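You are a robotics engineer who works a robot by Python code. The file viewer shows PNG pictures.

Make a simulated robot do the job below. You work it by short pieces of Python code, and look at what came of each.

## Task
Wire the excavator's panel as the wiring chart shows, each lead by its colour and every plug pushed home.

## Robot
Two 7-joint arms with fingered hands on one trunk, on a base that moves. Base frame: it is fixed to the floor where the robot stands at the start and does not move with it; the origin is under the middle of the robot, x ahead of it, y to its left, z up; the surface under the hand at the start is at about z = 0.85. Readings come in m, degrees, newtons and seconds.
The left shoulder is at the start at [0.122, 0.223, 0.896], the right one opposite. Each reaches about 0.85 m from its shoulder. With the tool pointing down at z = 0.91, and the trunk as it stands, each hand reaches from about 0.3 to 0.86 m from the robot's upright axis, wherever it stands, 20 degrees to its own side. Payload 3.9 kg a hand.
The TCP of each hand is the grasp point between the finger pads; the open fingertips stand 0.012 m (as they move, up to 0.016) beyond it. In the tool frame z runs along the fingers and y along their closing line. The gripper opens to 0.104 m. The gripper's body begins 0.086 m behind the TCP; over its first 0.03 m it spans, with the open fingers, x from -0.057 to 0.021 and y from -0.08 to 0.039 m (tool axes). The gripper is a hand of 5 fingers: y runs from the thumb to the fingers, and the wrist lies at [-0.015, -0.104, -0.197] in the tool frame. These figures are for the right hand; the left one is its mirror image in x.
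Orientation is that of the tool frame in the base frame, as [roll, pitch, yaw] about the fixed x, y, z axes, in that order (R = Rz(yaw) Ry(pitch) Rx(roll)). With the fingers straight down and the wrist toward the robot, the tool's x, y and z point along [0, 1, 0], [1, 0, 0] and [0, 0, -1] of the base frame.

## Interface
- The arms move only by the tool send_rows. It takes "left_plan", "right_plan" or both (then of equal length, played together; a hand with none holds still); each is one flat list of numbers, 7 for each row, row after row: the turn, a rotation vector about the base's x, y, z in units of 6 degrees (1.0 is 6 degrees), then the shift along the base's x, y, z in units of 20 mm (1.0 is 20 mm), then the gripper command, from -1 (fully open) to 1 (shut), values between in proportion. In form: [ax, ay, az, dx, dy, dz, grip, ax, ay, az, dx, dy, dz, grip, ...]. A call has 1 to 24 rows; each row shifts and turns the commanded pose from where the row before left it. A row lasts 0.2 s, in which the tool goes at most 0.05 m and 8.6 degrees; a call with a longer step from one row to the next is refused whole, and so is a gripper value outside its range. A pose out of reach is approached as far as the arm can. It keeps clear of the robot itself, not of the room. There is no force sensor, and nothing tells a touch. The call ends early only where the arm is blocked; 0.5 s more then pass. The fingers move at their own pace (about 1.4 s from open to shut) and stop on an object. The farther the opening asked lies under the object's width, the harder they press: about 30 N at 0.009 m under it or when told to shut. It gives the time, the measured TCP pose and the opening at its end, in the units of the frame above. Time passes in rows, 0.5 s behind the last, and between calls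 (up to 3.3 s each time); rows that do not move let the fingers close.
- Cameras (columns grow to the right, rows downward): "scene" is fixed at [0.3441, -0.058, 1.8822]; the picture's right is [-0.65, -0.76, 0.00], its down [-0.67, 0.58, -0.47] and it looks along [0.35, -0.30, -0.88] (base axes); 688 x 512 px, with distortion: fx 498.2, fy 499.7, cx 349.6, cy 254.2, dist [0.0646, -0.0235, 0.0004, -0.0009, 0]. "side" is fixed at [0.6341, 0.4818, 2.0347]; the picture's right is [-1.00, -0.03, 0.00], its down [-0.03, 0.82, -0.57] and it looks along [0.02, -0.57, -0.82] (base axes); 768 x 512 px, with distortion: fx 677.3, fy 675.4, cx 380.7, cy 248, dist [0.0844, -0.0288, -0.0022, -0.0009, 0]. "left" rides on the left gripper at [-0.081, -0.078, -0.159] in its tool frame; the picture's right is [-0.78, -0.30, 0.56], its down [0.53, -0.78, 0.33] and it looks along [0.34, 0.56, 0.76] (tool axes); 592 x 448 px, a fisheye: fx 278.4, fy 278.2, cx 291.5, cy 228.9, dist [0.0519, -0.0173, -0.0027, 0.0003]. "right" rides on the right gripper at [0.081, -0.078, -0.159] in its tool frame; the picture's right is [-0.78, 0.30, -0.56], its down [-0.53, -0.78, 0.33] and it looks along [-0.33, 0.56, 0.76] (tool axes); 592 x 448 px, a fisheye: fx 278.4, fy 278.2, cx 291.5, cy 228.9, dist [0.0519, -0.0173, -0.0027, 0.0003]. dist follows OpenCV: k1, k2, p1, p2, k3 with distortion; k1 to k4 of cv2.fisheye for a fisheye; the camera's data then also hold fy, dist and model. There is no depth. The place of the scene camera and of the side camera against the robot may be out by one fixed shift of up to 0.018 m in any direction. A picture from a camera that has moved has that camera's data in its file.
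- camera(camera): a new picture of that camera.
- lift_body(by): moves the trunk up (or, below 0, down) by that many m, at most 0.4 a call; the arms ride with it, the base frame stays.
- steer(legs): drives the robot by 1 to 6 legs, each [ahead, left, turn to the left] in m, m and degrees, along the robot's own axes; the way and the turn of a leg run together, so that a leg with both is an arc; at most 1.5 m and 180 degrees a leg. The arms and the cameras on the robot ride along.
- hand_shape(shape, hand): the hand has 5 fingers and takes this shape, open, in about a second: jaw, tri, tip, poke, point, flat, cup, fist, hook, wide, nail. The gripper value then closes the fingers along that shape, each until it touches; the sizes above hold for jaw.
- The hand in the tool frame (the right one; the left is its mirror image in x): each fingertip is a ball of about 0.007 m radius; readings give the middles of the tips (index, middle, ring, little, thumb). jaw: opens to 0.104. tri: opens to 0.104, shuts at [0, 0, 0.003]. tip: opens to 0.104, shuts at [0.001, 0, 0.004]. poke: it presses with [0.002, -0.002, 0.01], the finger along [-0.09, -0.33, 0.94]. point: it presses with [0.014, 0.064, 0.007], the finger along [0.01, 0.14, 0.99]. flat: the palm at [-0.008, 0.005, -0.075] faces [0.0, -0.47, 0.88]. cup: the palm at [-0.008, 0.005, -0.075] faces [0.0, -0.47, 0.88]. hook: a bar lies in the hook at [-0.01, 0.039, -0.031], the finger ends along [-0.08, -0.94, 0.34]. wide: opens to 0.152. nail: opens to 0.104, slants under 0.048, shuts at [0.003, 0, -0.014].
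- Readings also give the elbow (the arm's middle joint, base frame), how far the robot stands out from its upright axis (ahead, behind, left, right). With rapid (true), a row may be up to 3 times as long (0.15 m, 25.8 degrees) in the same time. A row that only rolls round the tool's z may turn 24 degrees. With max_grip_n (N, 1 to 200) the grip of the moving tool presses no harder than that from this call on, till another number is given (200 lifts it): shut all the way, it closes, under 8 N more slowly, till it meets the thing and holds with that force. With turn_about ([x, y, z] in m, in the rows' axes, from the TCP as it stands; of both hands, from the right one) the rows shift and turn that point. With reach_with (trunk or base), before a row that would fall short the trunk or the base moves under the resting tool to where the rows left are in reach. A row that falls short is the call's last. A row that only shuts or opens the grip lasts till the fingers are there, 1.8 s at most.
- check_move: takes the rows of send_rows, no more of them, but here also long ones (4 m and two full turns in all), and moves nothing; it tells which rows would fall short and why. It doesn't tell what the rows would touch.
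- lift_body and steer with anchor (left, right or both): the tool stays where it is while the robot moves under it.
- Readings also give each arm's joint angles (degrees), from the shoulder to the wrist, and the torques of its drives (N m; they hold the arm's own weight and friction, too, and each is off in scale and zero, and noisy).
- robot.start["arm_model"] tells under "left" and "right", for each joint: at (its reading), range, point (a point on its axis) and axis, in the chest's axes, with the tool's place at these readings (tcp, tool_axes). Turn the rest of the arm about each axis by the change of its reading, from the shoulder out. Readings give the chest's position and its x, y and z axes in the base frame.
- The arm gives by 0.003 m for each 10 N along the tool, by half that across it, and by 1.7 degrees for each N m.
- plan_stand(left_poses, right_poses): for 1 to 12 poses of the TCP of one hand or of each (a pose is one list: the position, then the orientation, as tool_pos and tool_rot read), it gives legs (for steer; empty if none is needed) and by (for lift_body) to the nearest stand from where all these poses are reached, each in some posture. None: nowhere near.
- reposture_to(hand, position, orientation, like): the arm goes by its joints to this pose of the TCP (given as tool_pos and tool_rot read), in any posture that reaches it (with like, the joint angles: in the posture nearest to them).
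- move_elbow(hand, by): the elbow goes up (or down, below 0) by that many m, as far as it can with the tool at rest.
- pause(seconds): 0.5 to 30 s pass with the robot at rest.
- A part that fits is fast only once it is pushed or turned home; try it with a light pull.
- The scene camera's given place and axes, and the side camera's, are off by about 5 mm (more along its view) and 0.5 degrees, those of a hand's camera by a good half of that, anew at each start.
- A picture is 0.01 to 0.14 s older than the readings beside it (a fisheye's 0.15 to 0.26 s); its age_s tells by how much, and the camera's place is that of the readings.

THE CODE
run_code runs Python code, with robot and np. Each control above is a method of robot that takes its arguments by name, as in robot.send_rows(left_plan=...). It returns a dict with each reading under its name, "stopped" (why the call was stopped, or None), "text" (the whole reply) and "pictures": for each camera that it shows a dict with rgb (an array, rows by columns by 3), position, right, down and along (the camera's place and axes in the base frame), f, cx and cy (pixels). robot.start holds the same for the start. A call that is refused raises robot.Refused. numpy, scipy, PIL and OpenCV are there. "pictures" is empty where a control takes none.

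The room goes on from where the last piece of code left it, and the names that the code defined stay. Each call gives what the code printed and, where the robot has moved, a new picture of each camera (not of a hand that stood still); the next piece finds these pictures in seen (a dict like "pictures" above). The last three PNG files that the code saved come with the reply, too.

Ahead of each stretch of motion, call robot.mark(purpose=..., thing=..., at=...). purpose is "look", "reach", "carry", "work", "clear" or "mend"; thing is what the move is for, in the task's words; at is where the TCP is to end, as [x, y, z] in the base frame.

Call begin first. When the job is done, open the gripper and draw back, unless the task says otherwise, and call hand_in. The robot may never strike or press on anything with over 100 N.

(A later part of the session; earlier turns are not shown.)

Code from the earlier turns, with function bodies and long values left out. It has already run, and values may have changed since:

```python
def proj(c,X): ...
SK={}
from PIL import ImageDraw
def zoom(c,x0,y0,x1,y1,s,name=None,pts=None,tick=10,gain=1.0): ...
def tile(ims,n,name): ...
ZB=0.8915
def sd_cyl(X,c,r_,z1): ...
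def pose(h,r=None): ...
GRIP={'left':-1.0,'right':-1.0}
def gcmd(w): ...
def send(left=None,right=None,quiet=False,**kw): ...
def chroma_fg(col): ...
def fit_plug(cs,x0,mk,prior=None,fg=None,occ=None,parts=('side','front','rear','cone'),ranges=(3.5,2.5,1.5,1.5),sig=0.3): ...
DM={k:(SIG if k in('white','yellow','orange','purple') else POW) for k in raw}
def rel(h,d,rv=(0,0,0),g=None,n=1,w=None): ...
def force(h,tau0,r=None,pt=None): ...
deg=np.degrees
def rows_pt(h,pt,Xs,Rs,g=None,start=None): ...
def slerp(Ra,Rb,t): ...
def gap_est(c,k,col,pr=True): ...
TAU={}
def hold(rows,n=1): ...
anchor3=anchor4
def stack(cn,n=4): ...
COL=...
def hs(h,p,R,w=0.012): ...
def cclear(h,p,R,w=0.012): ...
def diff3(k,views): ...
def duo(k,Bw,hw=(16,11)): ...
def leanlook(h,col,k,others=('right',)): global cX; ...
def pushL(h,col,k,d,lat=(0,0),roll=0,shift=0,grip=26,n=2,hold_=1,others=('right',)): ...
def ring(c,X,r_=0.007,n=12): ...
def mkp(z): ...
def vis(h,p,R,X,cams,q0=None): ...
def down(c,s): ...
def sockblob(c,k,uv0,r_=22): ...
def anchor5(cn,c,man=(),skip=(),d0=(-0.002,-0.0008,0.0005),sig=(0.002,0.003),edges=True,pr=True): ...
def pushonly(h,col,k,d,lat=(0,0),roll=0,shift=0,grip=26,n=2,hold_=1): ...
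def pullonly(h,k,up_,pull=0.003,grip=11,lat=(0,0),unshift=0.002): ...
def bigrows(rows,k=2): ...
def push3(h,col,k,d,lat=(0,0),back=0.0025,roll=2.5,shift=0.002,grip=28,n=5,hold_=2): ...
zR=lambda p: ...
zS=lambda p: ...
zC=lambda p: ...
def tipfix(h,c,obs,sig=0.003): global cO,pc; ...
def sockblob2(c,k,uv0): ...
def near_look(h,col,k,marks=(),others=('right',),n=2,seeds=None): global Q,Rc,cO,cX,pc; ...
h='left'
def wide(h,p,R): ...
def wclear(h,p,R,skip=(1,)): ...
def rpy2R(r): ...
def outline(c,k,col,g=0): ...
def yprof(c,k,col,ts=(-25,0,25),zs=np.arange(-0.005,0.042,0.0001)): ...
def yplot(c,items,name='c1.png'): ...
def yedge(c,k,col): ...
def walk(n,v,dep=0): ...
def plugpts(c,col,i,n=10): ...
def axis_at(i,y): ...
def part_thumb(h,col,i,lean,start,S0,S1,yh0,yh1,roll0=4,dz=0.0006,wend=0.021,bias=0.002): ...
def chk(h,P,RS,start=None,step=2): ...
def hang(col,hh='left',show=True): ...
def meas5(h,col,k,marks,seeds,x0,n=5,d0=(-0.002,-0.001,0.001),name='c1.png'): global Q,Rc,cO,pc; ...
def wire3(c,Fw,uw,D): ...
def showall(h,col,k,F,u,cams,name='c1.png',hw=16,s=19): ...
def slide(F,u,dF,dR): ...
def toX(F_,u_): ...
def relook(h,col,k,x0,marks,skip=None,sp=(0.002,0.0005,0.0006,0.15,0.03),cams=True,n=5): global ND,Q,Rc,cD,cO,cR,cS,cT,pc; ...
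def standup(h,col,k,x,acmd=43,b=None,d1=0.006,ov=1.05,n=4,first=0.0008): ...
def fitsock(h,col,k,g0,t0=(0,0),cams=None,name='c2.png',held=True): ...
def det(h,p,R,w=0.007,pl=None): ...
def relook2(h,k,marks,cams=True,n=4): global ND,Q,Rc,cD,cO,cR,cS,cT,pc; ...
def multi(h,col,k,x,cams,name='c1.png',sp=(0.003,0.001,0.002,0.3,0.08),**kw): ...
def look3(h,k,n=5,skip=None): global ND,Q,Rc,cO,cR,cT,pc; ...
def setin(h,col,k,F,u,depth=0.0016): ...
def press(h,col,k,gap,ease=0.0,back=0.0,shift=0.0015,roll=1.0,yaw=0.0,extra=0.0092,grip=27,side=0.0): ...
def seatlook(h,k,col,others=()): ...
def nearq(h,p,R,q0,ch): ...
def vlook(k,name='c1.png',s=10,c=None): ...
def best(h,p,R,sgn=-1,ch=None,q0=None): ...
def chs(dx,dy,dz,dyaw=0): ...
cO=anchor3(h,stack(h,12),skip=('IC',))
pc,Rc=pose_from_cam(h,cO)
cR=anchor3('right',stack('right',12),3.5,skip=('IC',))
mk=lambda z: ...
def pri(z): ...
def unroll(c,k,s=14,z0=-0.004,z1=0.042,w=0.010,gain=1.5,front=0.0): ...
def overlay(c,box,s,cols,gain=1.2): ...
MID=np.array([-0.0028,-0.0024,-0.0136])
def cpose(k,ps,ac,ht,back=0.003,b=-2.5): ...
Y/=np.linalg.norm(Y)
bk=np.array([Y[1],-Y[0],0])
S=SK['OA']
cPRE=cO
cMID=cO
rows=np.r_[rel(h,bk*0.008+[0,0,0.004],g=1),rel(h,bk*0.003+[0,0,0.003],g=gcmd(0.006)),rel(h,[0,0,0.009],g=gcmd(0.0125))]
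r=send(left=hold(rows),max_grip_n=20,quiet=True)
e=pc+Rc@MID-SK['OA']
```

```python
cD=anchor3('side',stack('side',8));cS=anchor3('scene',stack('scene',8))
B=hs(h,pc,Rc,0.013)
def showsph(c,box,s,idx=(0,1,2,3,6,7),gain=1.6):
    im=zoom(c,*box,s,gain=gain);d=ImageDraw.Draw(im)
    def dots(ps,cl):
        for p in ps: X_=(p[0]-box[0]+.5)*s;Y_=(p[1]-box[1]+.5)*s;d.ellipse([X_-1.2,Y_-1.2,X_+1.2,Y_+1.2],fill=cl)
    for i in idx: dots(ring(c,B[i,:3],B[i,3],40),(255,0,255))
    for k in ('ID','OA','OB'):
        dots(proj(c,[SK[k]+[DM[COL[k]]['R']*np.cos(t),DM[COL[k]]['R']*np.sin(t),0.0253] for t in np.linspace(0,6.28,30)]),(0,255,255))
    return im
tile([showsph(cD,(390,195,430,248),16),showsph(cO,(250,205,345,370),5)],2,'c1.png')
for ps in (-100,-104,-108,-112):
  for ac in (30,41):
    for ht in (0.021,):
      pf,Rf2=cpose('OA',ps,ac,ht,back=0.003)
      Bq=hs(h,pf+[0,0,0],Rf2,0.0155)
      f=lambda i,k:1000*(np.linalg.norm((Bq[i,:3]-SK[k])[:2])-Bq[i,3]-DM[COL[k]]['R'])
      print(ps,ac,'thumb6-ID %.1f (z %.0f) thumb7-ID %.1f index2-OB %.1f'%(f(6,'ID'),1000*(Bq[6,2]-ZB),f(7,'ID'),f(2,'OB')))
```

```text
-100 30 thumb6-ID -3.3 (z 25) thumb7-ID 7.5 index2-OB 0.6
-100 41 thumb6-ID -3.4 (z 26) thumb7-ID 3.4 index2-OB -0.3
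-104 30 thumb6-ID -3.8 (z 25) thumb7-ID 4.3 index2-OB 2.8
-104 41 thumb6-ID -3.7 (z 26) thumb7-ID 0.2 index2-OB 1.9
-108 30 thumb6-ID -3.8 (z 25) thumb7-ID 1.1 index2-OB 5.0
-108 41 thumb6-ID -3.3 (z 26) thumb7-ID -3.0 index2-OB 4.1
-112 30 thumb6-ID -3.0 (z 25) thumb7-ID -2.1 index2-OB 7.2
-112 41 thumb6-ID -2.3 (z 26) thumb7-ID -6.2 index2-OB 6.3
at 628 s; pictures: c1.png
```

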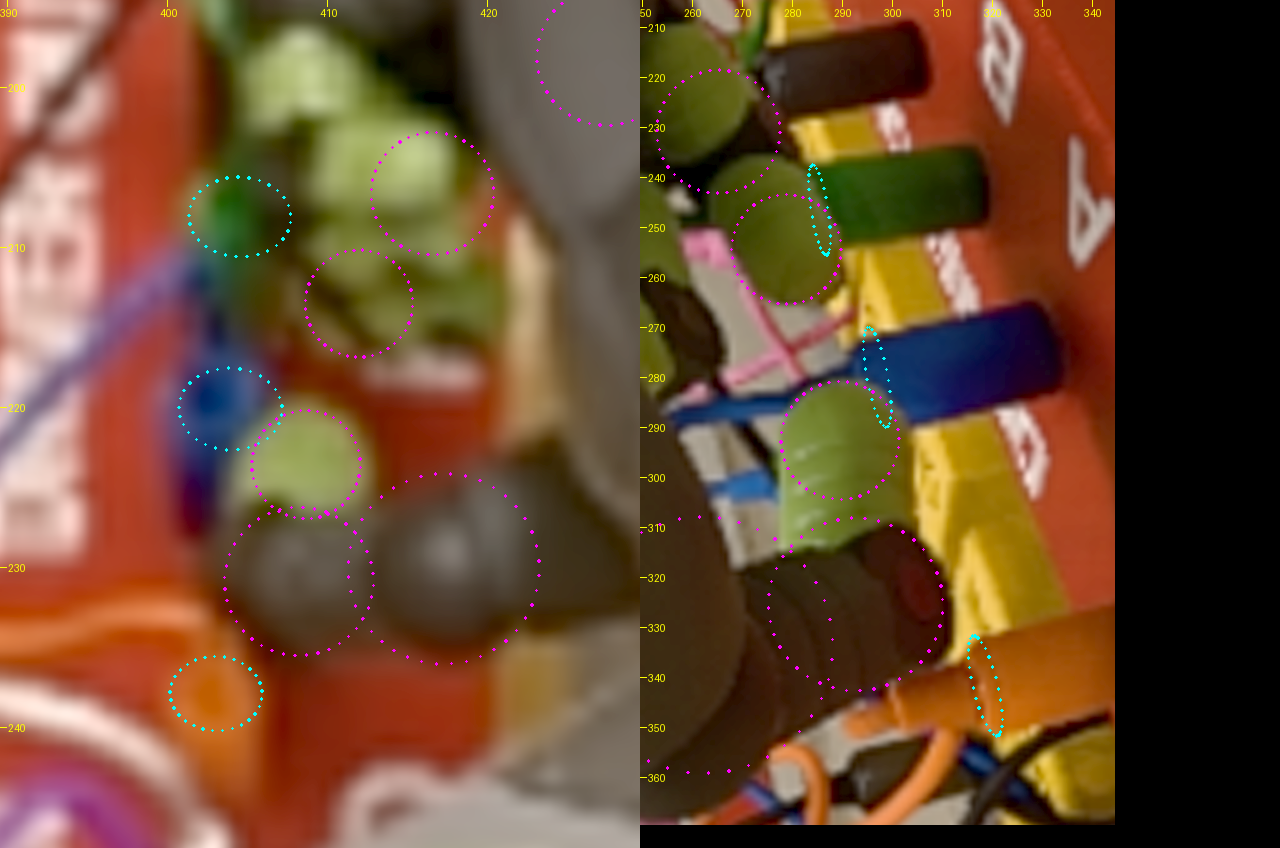

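```python
def cl_col(pf,Rf_,w):
    Bq=hs(h,pf,Rf_,w);out={}
    for k in ('ID','OB','IC','OC'):
        Dk=DM[COL[k]];dd=np.minimum(sd_cyl(Bq[:,:3],SK[k],Dk['R'],ZB+Dk['L']),sd_cyl(Bq[:,:3],SK[k],0.0034,ZB+0.0355))-Bq[:,3];out[k]=(round(1000*dd.min(),1),int(np.argmin(dd)))
    return out
for ps in (-103,-107,-111):
  for ac in (35,41):
    p_a,R_a=cpose('OA',ps,ac,0.0345,back=-0.0025);Y_=R_a[:,1]*[1,1,0];Y_/=np.linalg.norm(Y_)
    p_b,R_b=cpose('OA',ps,ac,0.030,back=0.0)
    print(ps,ac,'open',cl_col(p_a-Y_*0.0015,R_a,0.0115),'pressed',cl_col(p_b-Y_*0.0015,R_b,0.005),{k:v for k,v in cclear(h,p_a,R_a,0.0115).items() if v<8 and k!='orange'})
```

```text
-103 35 open {'ID': (np.float64(1.5), 6), 'OB': (np.float64(1.3), 2), 'IC': (np.float64(27.1), 7), 'OC': (np.float64(26.3), 2)} pressed {'ID': (np.float64(3.0), 6), 'OB': (np.float64(3.2), 2), 'IC': (np.float64(25.6), 7), 'OC': (np.float64(28.4), 2)} {'green': 0, 'blue': -2}
-103 41 open {'ID': (np.float64(2.0), 6), 'OB': (np.float64(1.3), 2), 'IC': (np.float64(28.0), 7), 'OC': (np.float64(26.4), 2)} pressed {'ID': (np.float64(3.2), 6), 'OB': (np.float64(2.7), 2), 'IC': (np.float64(26.1), 7), 'OC': (np.float64(28.4), 2)} {'green': 0, 'blue': -3}
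-107 35 open {'ID': (np.float64(2.7), 6), 'OB': (np.float64(3.1), 2), 'IC': (np.float64(25.3), 7), 'OC': (np.float64(27.5), 2)} pressed {'ID': (np.float64(3.5), 6), 'OB': (np.float64(5.0), 2), 'IC': (np.float64(23.4), 7), 'OC': (np.float64(29.7), 2)} {'green': 2, 'blue': -2}
-107 41 open {'ID': (np.float64(3.2), 6), 'OB': (np.float64(3.0), 2), 'IC': (np.float64(26.5), 7), 'OC': (np.float64(27.5), 2)} pressed {'ID': (np.float64(3.7), 6), 'OB': (np.float64(4.6), 2), 'IC': (np.float64(24.3), 7), 'OC': (np.float64(29.7), 2)} {'green': 2, 'blue': -3}
-111 35 open {'ID': (np.float64(4.2), 6), 'OB': (np.float64(5.0), 2), 'IC': (np.float64(23.8), 7), 'OC': (np.float64(28.8), 2)} pressed {'ID': (np.float64(4.3), 6), 'OB': (np.float64(6.9), 2), 'IC': (np.float64(21.5), 7), 'OC': (np.float64(31.2), 2)} {'green': 5, 'blue': -2}
-111 41 open {'ID': (np.float64(4.8), 6), 'OB': (np.float64(4.8), 2), 'IC': (np.float64(25.4), 7), 'OC': (np.float64(28.9), 2)} pressed {'ID': (np.float64(4.7), 6), 'OB': (np.float64(6.5), 2), 'IC': (np.float64(22.8), 7), 'OC': (np.float64(31.1), 2)} {'green': 4, 'blue': -3}
at 628 s; pictures: none, as the robot has not moved
```

```python
_,Rf=cpose('OA',-111,38,0.034);Y=Rf[:,1]*[1,1,0];Y/=np.linalg.norm(Y);bk=np.array([Y[1],-Y[0],0])
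Cc=S+[0.0023,-0.0002,0]
Xs=[Cc+bk*b_-Y*0.0015+[0,0,z_] for b_,z_ in((0.011,0.0352),(0.005,0.0355),(0.001,0.035),(-0.0003,0.0338))]
rows,P,RS=rows_pt(h,MID,Xs,list(slerp(Rc,Rf,[.55,1,1,1])),start=(pc,Rc),g=gcmd(0.014));print(np.round(rows,2))
rows[:,6]=GRIP[h]
robot.mark(purpose='mend',thing='blue plug in DRIVER OUT A: grip its collar over the axis',at=list(map(float,P[-1])))
r=send(left=rows,quiet=True);print(r['left_opening']);TAU[h]=np.array(r['left_joint torques'])
look3(h,'OA',n=8);vlook('OA')
e=pc+Rc@MID-Cc;print('tips mid - collar',np.round(e*1000,1),'back %.1f thumb %.1f'%(1000*e@bk,-1000*e@Y))
cD=anchor3('side',stack('side',6));B=hs(h,pc,Rc,0.013);showsph(cD,(388,195,428,248),16).save('c2.png');cPRE2=cO;gap_est(cO,'OA','blue')
```

```text
[[-0.02 -0.28 -0.71  0.22 -0.04  0.07  0.73]
 [-0.02 -0.23 -0.58  0.27 -0.14  0.03  0.73]
 [ 0.    0.    0.    0.19 -0.07 -0.02  0.73]
 [ 0.    0.    0.    0.06 -0.02 -0.06  0.73]]
0.0131
[-3.1 -0.8  0.5  1.8 -1.3  1. ] [0.3 0.1 0.2 0.8 1.3 1.3] ['lIB', 'lIC', 'lID', 'tID', 'lOA', 'lOB', 'lOC', 'lOD', 'l0PW', 'l1PW', 'l1BAT', 'l1DIP']
(with 258 edges) tips mid - collar [ 0.4  1.9 34.7] back 0.3 thumb 1.9
edges at [(np.float64(2.1), 47), (np.float64(0.4), 19), (np.float64(12.5), 12)]
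at 629 s; pictures: scene, left, side, c1.png, c2.png
```

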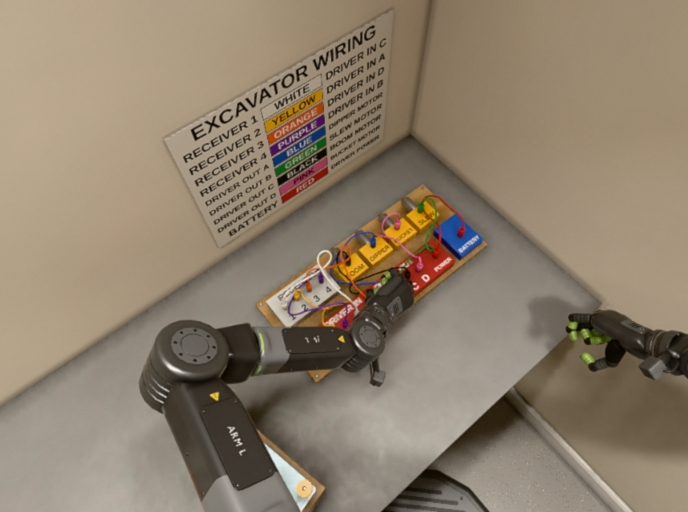

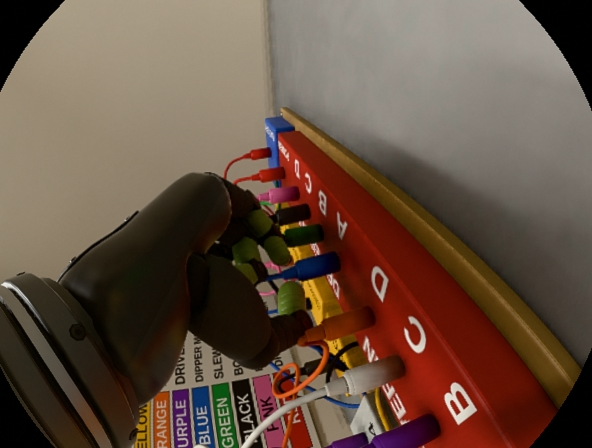

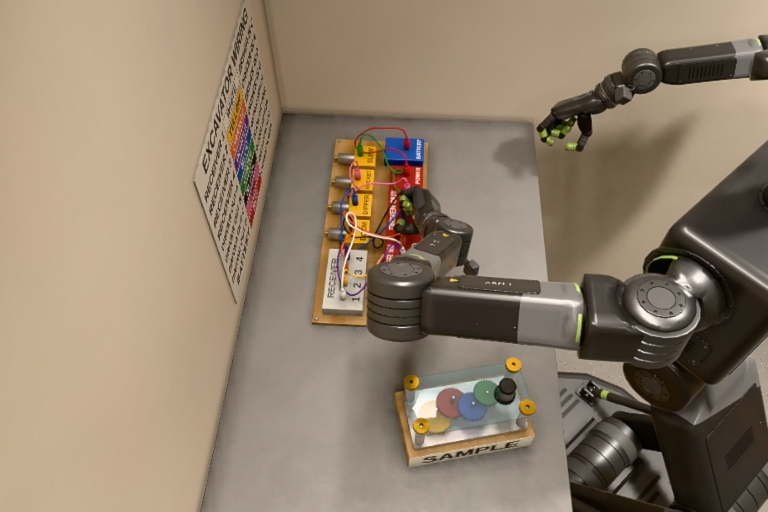

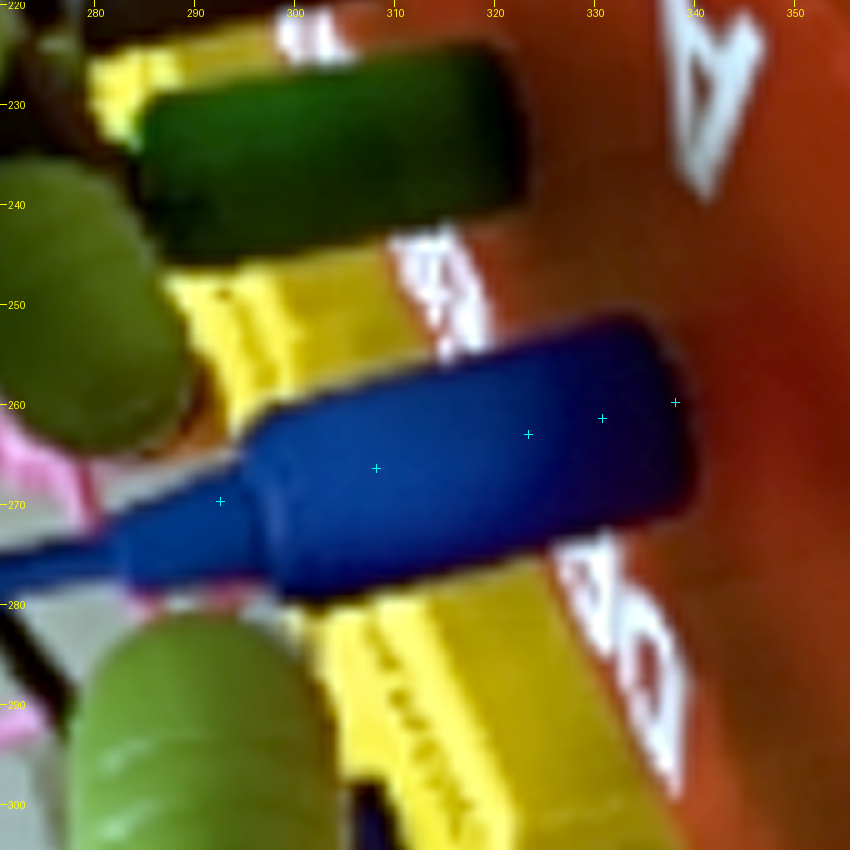

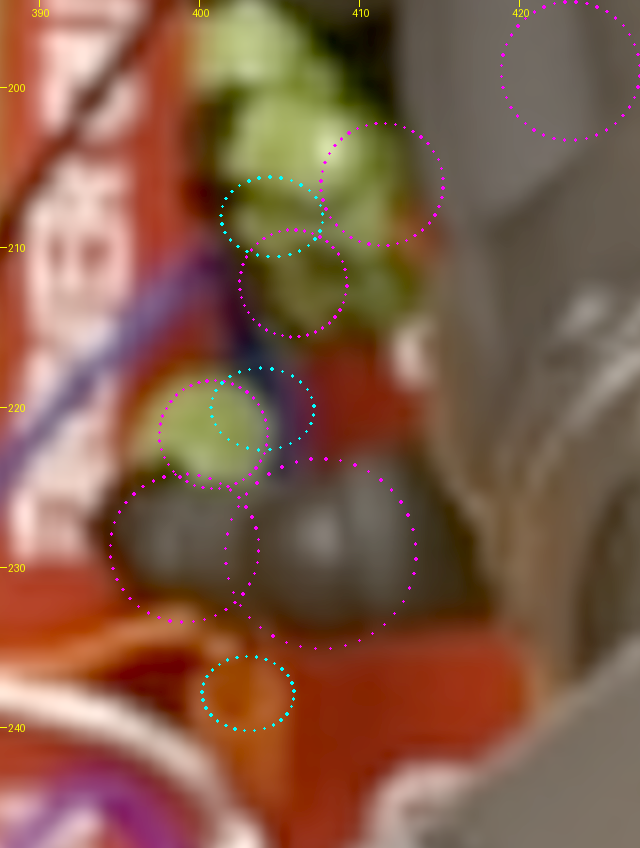

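```python
robot.mark(purpose='mend',thing='blue plug in DRIVER OUT A: straighten and push home',at=list(map(float,pose(h)[0]+[0,0,-0.004])))
r=send(left=np.r_[rel(h,[0,0,-0.0012],g=GRIP[h]),rel(h,[0,0,0],g=1)],max_grip_n=16,quiet=True);print(r['left_opening'],r['left_fingertips'][0],r['left_fingertips'][4],force(h,TAU[h])[0])
push3(h,'blue','OA',0.0105,back=0.0003,roll=1,shift=0.0005,grip=22,n=4)
look3(h,'OA',n=10);vlook('OA')
e=pc+Rc@MID-SK['OA'];print('tips mid',np.round(e*1000,1),'back %.1f thumb %.1f'%(1000*e@bk,-1000*e@Y))
print('after',yedge(cO,'OA','blue'),end=' ');gap_est(cO,'OA','blue');gap_est(cO,'OB','green')
tile([unroll(c,k,s=14,gain=2) for k in ('OA','OB','ID') for c in (cPRE2,cO)],6,'c2.png')
tile([unroll(cR,k,s=14,gain=1.3) for k in ('OA','OB','OC')],6,'c3.png')
```

```text
0.0016 [-0.0037, 0.0043, -0.0145] [-0.0019, -0.0079, -0.0171] [ 3.6 -1.8  0.1]
force [ 4.6 -2.1 15. ] opening 0.0 tips [-0.0047, 0.0029, -0.0144] [-0.0018, -0.0061, -0.0164] None moved [-0.1 -1.8 -2.7]
[-1.6 -0.6  0.   1.8  0.6  2.2] [0.5 0.3 0.4 1.  2.3 1.9] ['lIC', 'lID', 'lOA', 'tOA', 'lOB', 'lOC', 'lOD', 'l0PW', 'l1PW', 'l1BAT']
(with 248 edges) tips mid [ 3.9  0.2 30.5] back -3.5 thumb 1.6
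after (np.float64(-0.3), np.float64(25.6)) edges at [(np.float64(0.2), 58), (np.float64(-1.3), 17), (np.float64(12.5), 12)]
edges at [(np.float64(0.8), 62), (np.float64(-0.5), 31), (np.float64(2.4), 18)]
at 632 s; pictures: scene, left, side, c1.png, c2.png, c3.png
```

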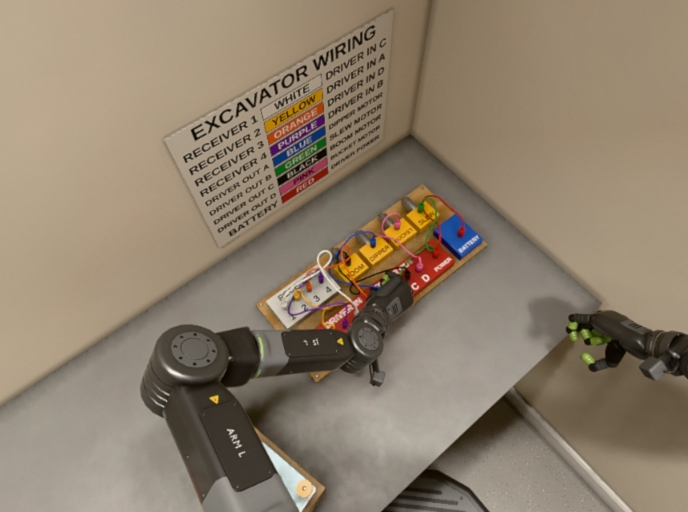

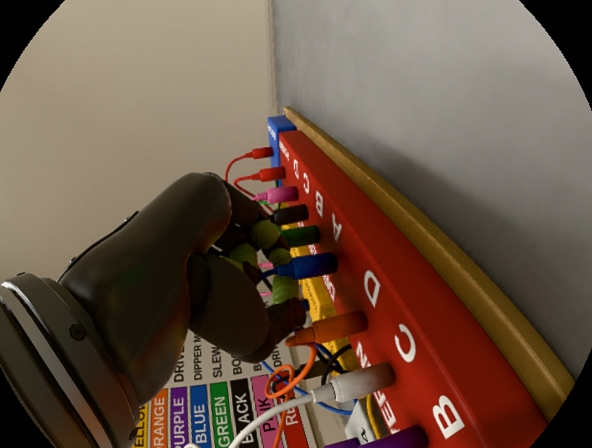

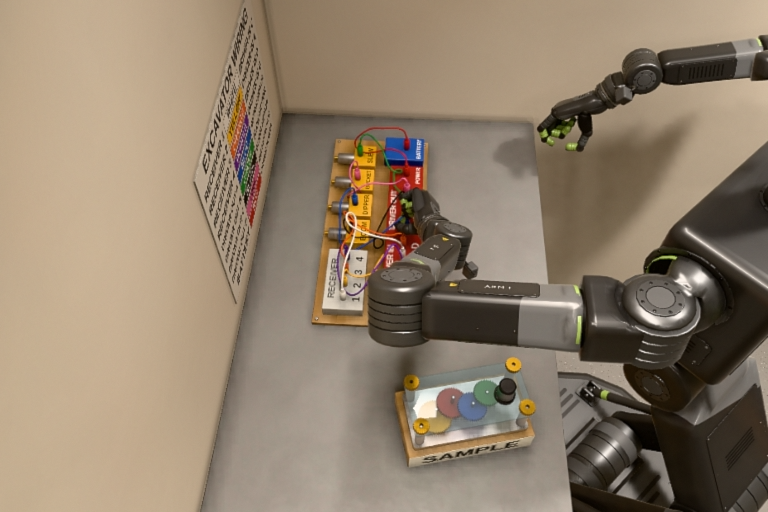

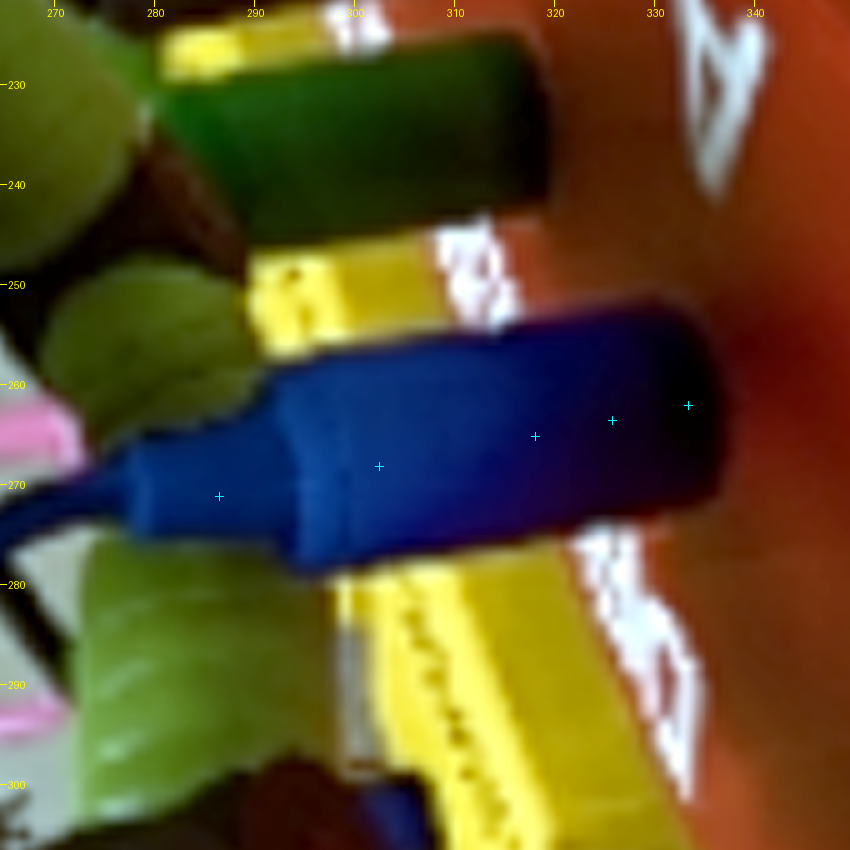

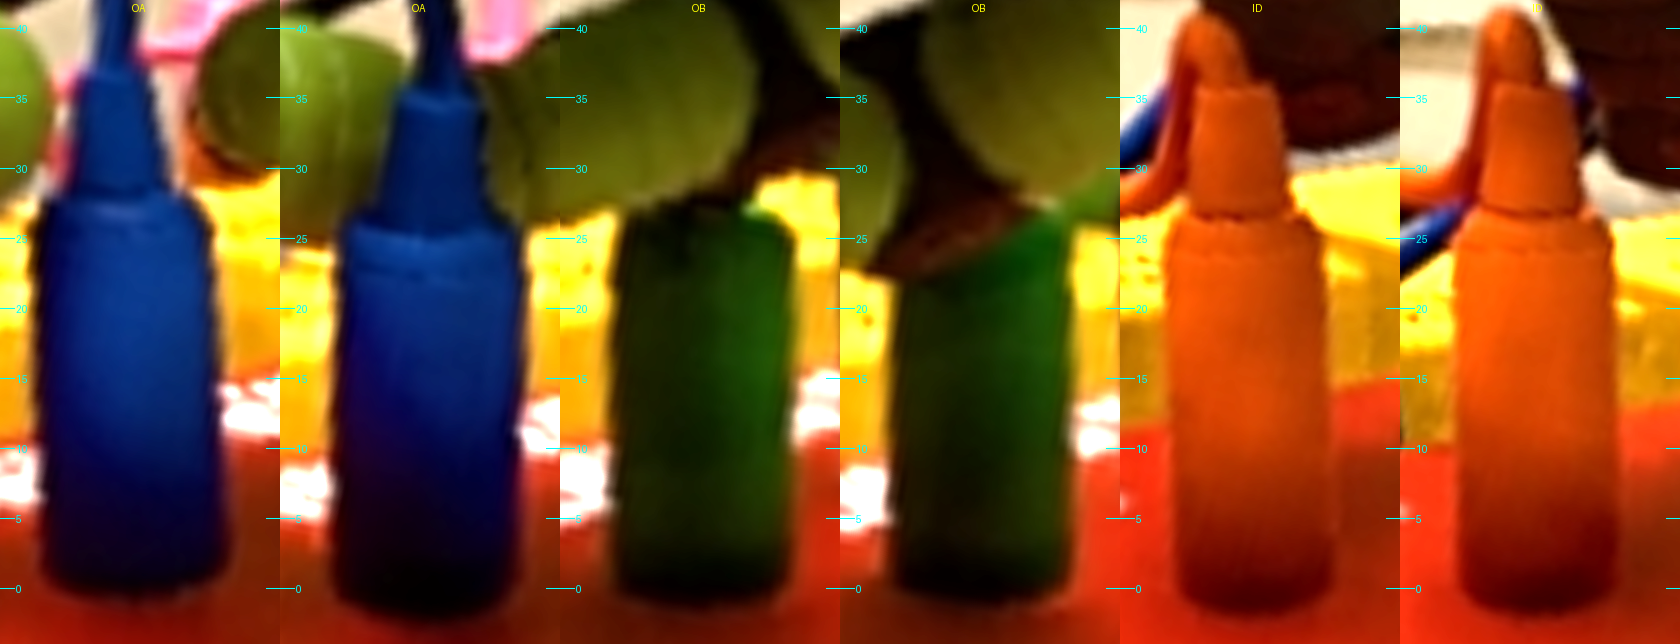

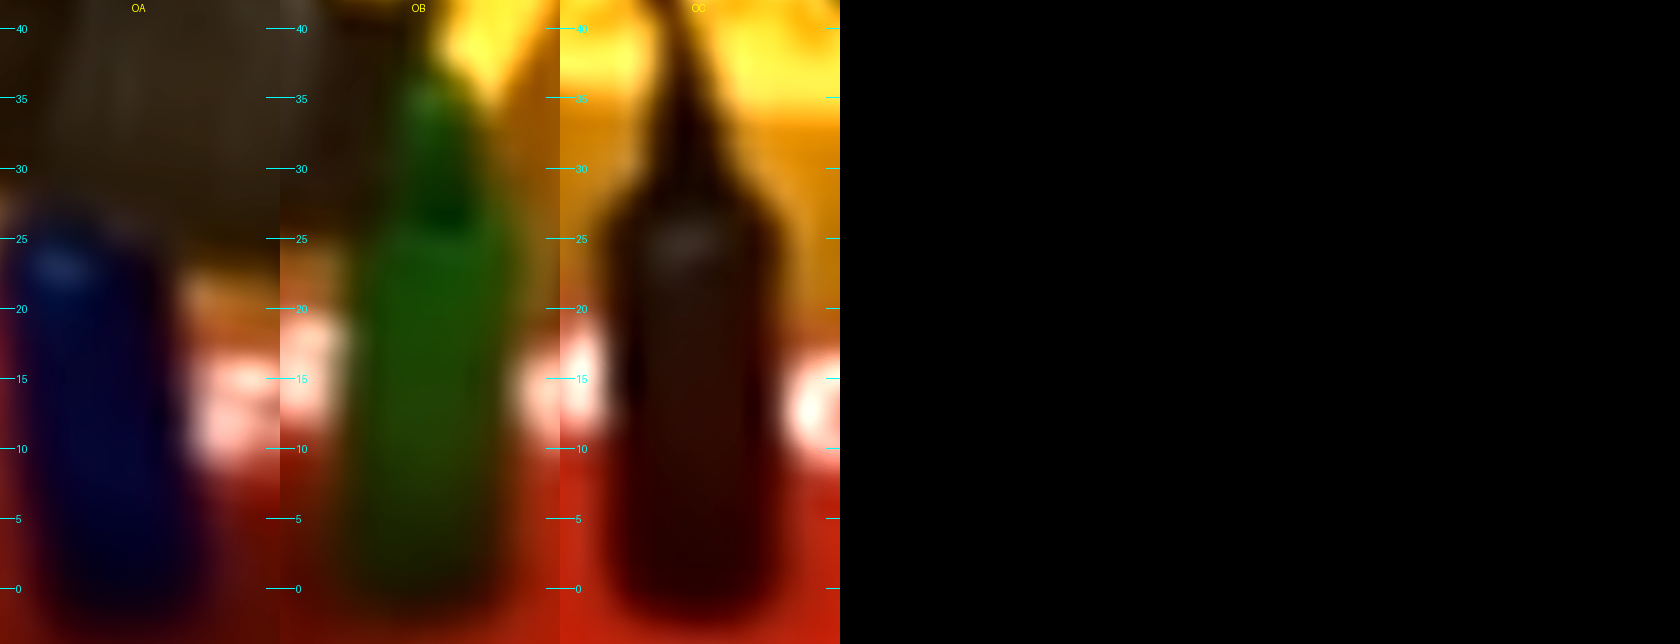

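```python
cPRE3=cO
def lean2(k,cs,held=None):
    Dk=DM[COL[k]];S_=SK[k]
    def mk(x):
        u=np.array([-x[1],-x[2],-1.]);u/=np.linalg.norm(u);return S_+[x[3],x[4],0]-u*x[0],u,Dk
    pri=lambda x:np.array([(x[0]-0.0005)/0.002,x[1]/0.1,x[2]/0.1,(x[3]-x[1]*0.005)/0.0003,(x[4]-x[2]*0.005)/0.0003])
    x,OB,s=fit_plug(cs,np.array([0.0005,0,0,0,0]),mk,prior=pri,fg=chroma_fg(COL[k]),occ=held,ranges=(3,2,1.5,1.2))
    print(k,'gap %.1f lean'%(x[0]*1000),np.round(deg(x[1:3]),1),np.round(x[3:5]*1000,1),[len(o) for o in OB]);return x
dirf=np.array([0.81,-0.58,0])
r=send(left=hold(rel(h,dirf*0.003+[0,0,-0.0005],n=2)),quiet=True);print(force(h,TAU[h])[0],r['left_opening'],r['stopped'])
look3(h,'OA',n=10);vlook('OA')
e=pc+Rc@MID-SK['OA'];print('tips mid',np.round(e*1000,1),'back %.1f thumb %.1f'%(1000*e@bk,-1000*e@Y))
print('after',yedge(cO,'OA','blue'),end=' ');gap_est(cO,'OA','blue');gap_est(cO,'OB','green')
tile([unroll(c,'OA',s=14,gain=2) for c in (cPRE3,cO)]+[unroll(cO,'OB',s=14,gain=2)]+[unroll(cR,k,s=14,gain=1.3) for k in ('OA','OB')],6,'c2.png')
```

```text
[4.7 0.1 7.3] 0.0 None
(with 120 edges) [-1.8 -1.  -0.7 -0.5  5.8 -2.2] [0.2 0.2 0.2 0.7 1.3 0.9] ['lIC', 'lID', 'lOA', 'tOA', 'lOB', 'lOC', 'lOD', 'l0PW', 'l0BAT', 'l1BAT']
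(with 253 edges) tips mid [ 7.2 -0.7 25.5] back -7.0 thumb 1.9
after (np.float64(-0.4), np.float64(25.3)) edges at [(np.float64(0.0), 41), (np.float64(-1.5), 16), (np.float64(3.5), 13)]
edges at [(np.float64(0.8), 59), (np.float64(-0.4), 32), (np.float64(3.4), 18)]
at 633 s; pictures: scene, left, side, c1.png, c2.png
```

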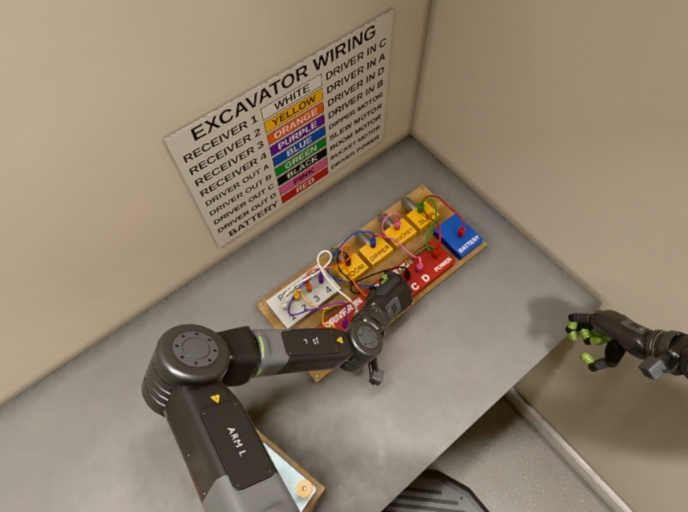

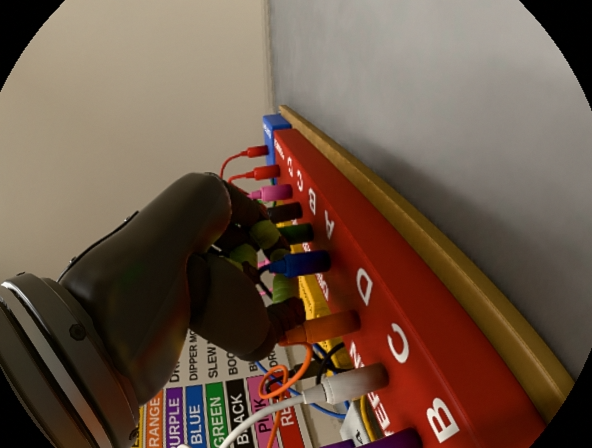

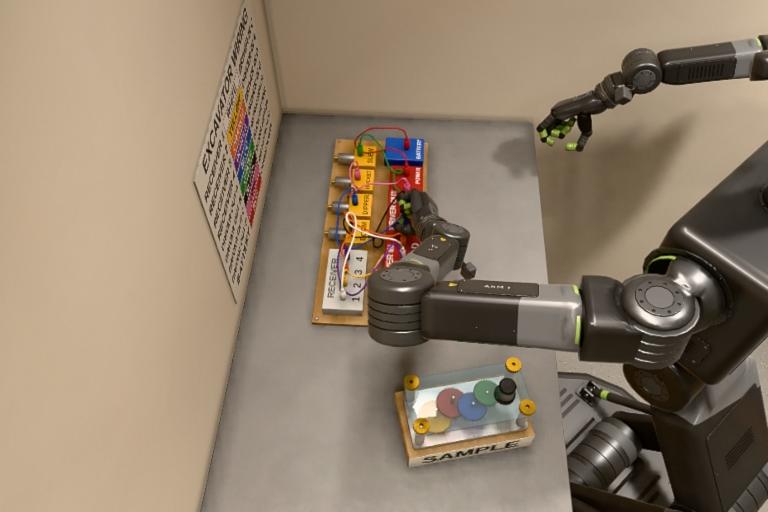

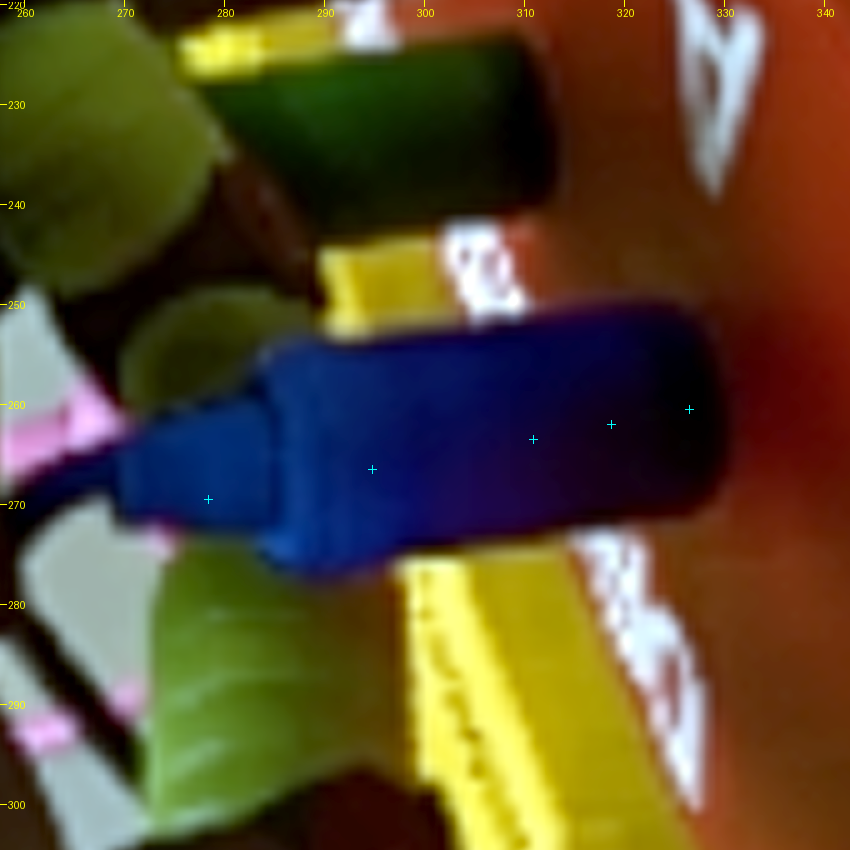

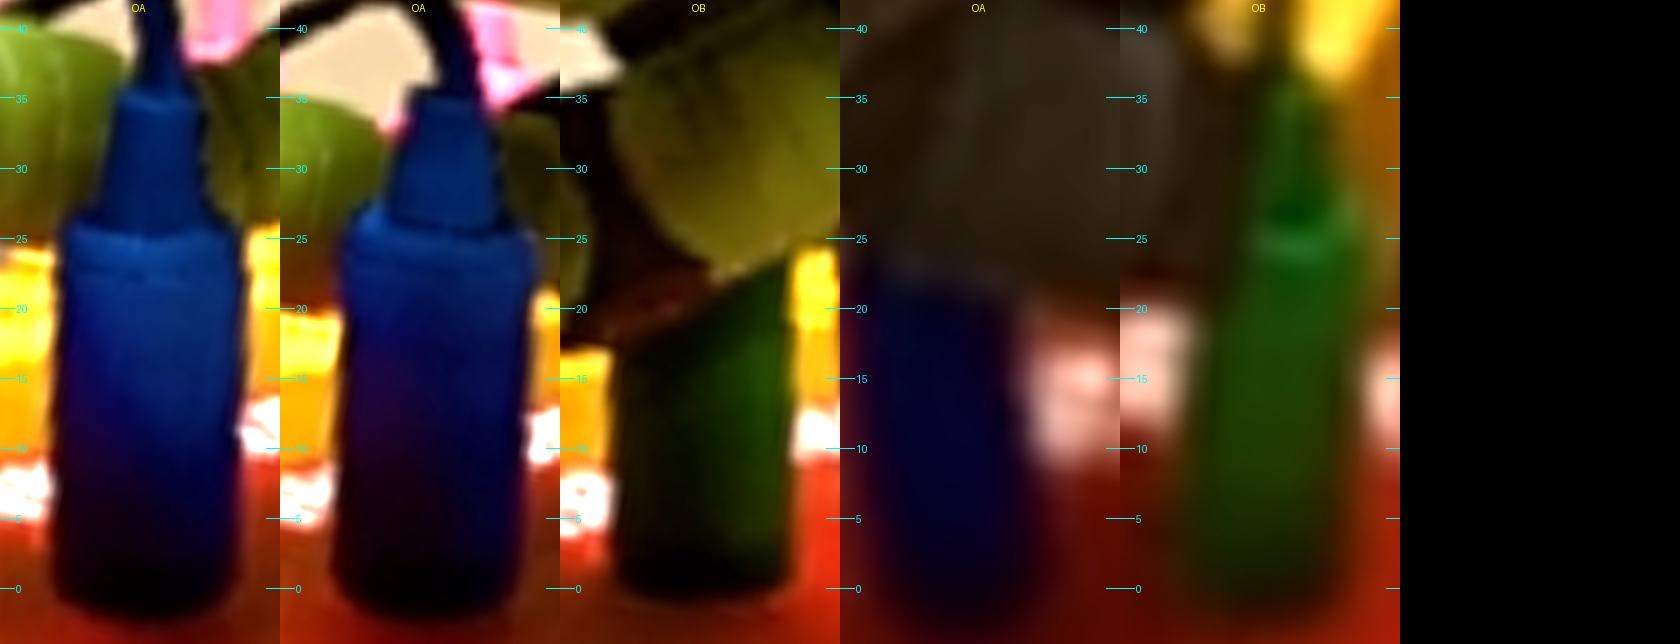

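```python
rows=np.r_[rel(h,[0,0,0.006],g=1),rel(h,[0,0,0.005],g=gcmd(0.007)),rel(h,np.array([0,0,0.0025])+bk*0.001,g=gcmd(0.012))]
robot.mark(purpose='mend',thing='blue plug in DRIVER OUT A: take the side load off',at=list(map(float,pose(h)[0]+[0,0,0.01])))
r=send(left=hold(rows),max_grip_n=20,quiet=True);print(force(h,TAU[h])[0],r['left_opening'],r['stopped'])
look3(h,'OA',n=12);vlook('OA')
e=pc+Rc@MID-SK['OA'];print('tips mid',np.round(e*1000,1),'back %.1f thumb %.1f'%(1000*e@bk,-1000*e@Y))
print('after',yedge(cO,'OA','blue'),end=' ');gap_est(cO,'OA','blue');gap_est(cO,'OB','green');gap_est(cO,'ID','orange')
tile([unroll(cO,k,s=14,gain=2) for k in ('OA','OB','ID')]+[unroll(cR,k,s=14,gain=1.3) for k in ('OA','OB','OC')],6,'c2.png')
cD=anchor3('side',stack('side',6));B=hs(h,pc,Rc,0.012);showsph(cD,(388,195,428,248),16).save('c3.png')
```

```text
[ 1.2  1.6 -0.7] 0.0124 None
[-0.8 -0.1  0.1 -1.8  0.5  0.4] [0.4 0.2 0.3 0.9 1.3 1.6] ['lIC', 'lID', 'tID', 'lOA', 'tOA', 'lOB', 'lOC', 'lOD', 'l0PW', 'l1PW', 'l0BAT', 'l1BAT', 'l1DIP']
(with 255 edges) tips mid [ 3.5  0.3 34.4] back -3.2 thumb 1.5
after (np.float64(1.3), np.float64(31.5)) edges at [(np.float64(1.5), 50), (np.float64(8.4), 26), (np.float64(-0.1), 22)]
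edges at [(np.float64(0.9), 57), (np.float64(-0.4), 27), (np.float64(4.0), 17)]
edges at [(np.float64(0.4), 55), (np.float64(3.7), 16), (np.float64(12.8), 15)]
at 635 s; pictures: scene, left, side, c1.png, c2.png, c3.png
```

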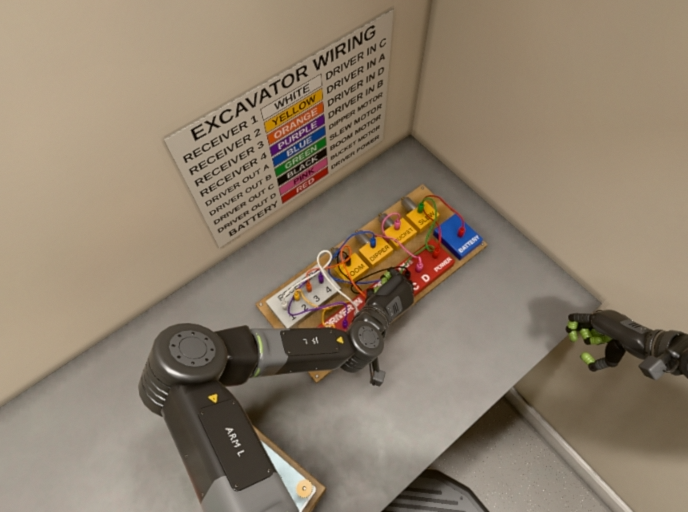

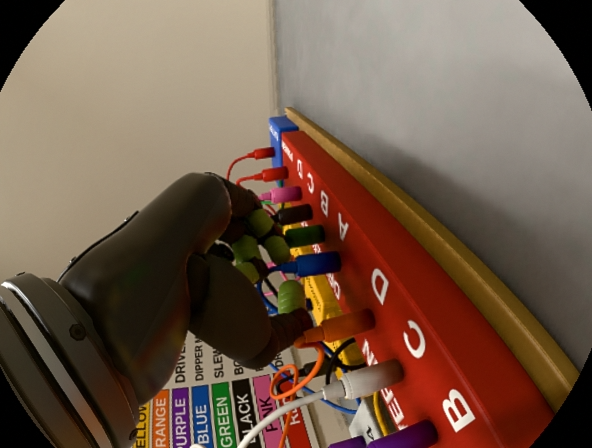

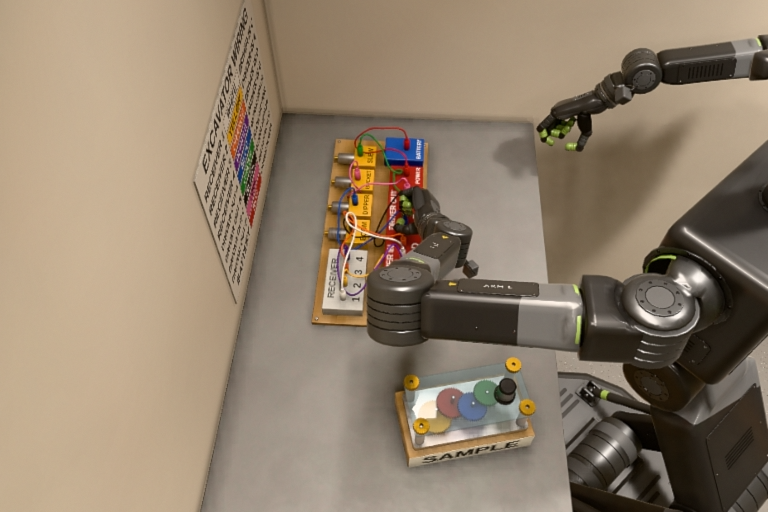

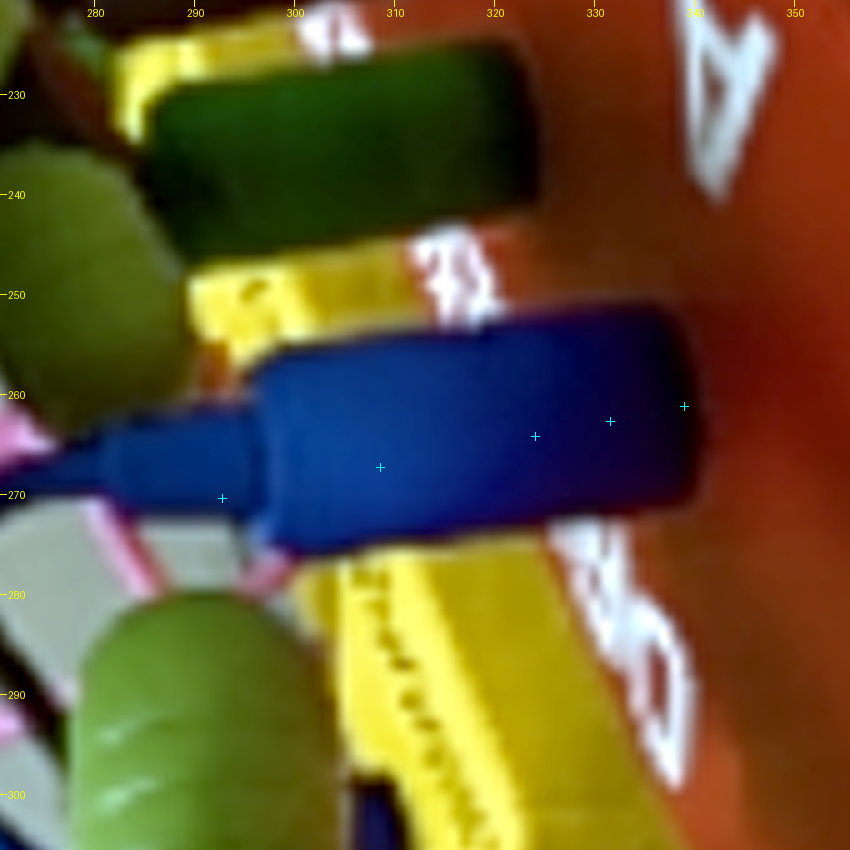

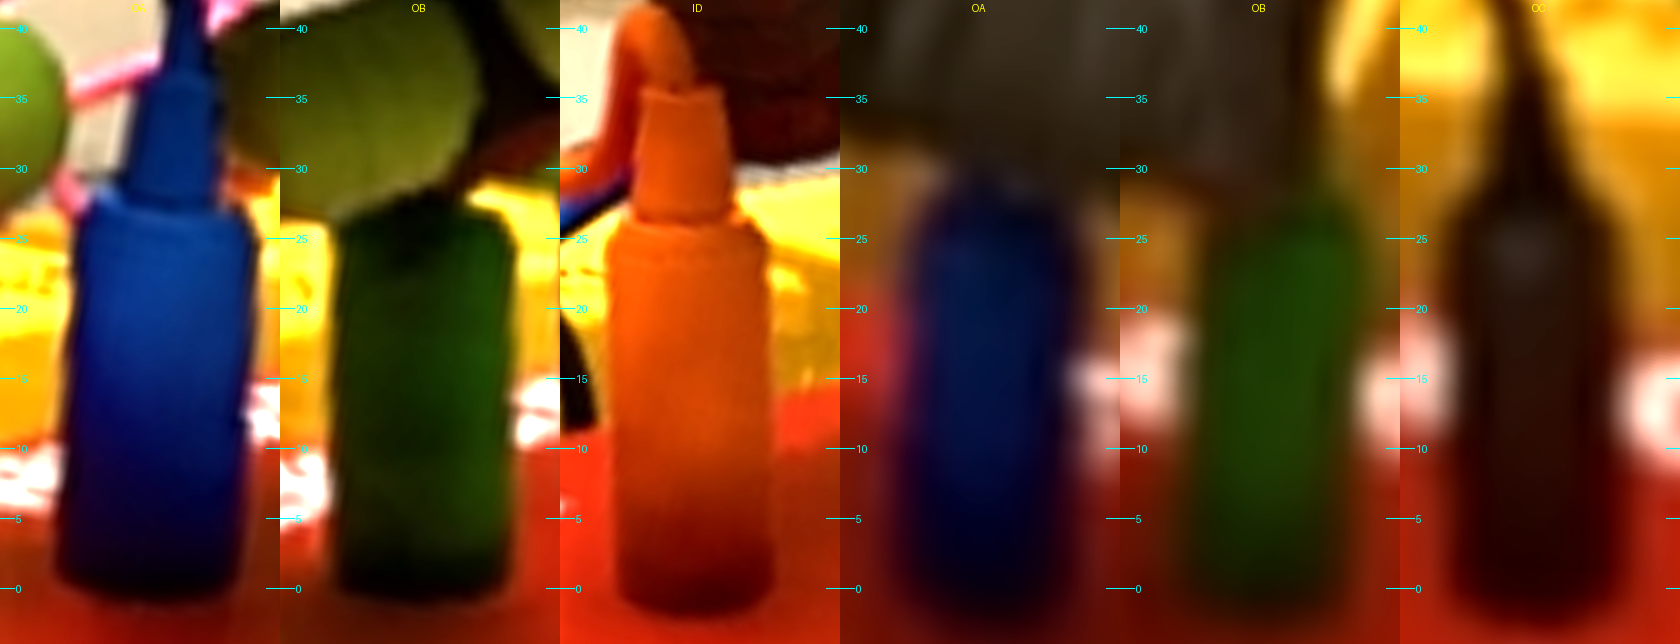

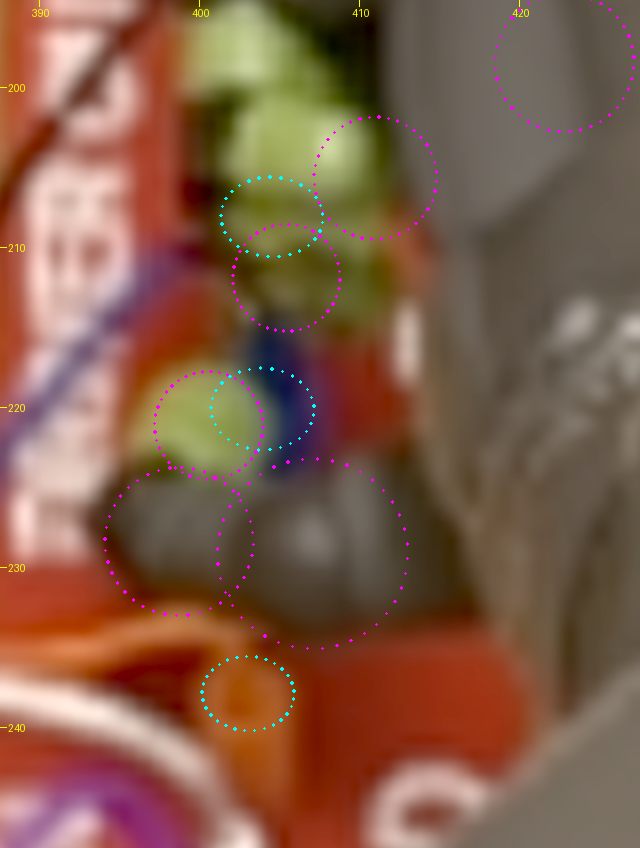

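```python
Cc=S+[-0.00095,-0.00185,0]
X=pc+Rc@MID;T=Cc-Y*0.00175+[0,0,0.0335];print(np.round((T-X)*1000,1))
rows=np.r_[rel(h,(T-X)*[.7,.7,0],g=gcmd(0.012)),rel(h,(T-X)*[.3,.3,1],g=gcmd(0.0083))]
robot.mark(purpose='mend',thing='blue plug in DRIVER OUT A: tips onto its shoulder',at=list(map(float,pose(h)[0]+T-X)))
r=send(left=hold(rows),quiet=True);print(force(h,TAU[h])[0],r['left_opening'],r['left_fingertips'][0],r['left_fingertips'][4])
look3(h,'OA',n=12);vlook('OA')
e=pc+Rc@MID-Cc;print('tips mid - collar',np.round(e*1000,1),'back %.1f thumb %.1f'%(1000*e@bk,-1000*e@Y));gap_est(cO,'OA','blue')
tile([unroll(cO,k,s=14,gain=2) for k in ('OA','OB','ID')]+[unroll(cR,k,s=14,gain=1.3) for k in ('OA','OB','OC')],6,'c2.png')
cD=anchor3('side',stack('side',6));B=hs(h,pc,Rc,r['left_opening']);showsph(cD,(388,195,428,248),16).save('c3.png')
```

```text
[-3.8 -0.5 -0.9]
[ 2.2  0.7 -0.9] 0.0087 [-0.003, 0.0115, -0.0134] [-0.0014, -0.0124, -0.0161]
[-1.  -1.   0.3  0.2 -1.2 -0.9] [0.4 0.2 0.3 0.9 2.2 1.7] ['lIC', 'lID', 'tID', 'lOA', 'lOB', 'lOC', 'lOD', 'l0PW', 'l1PW', 'l1BAT']
(with 257 edges) tips mid - collar [ 1.7  2.3 34.8] back -0.7 thumb 2.8
edges at [(np.float64(1.2), 61), (np.float64(-0.2), 19), (np.float64(6.4), 15)]
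at 636 s; pictures: scene, left, side, c1.png, c2.png, c3.png
```

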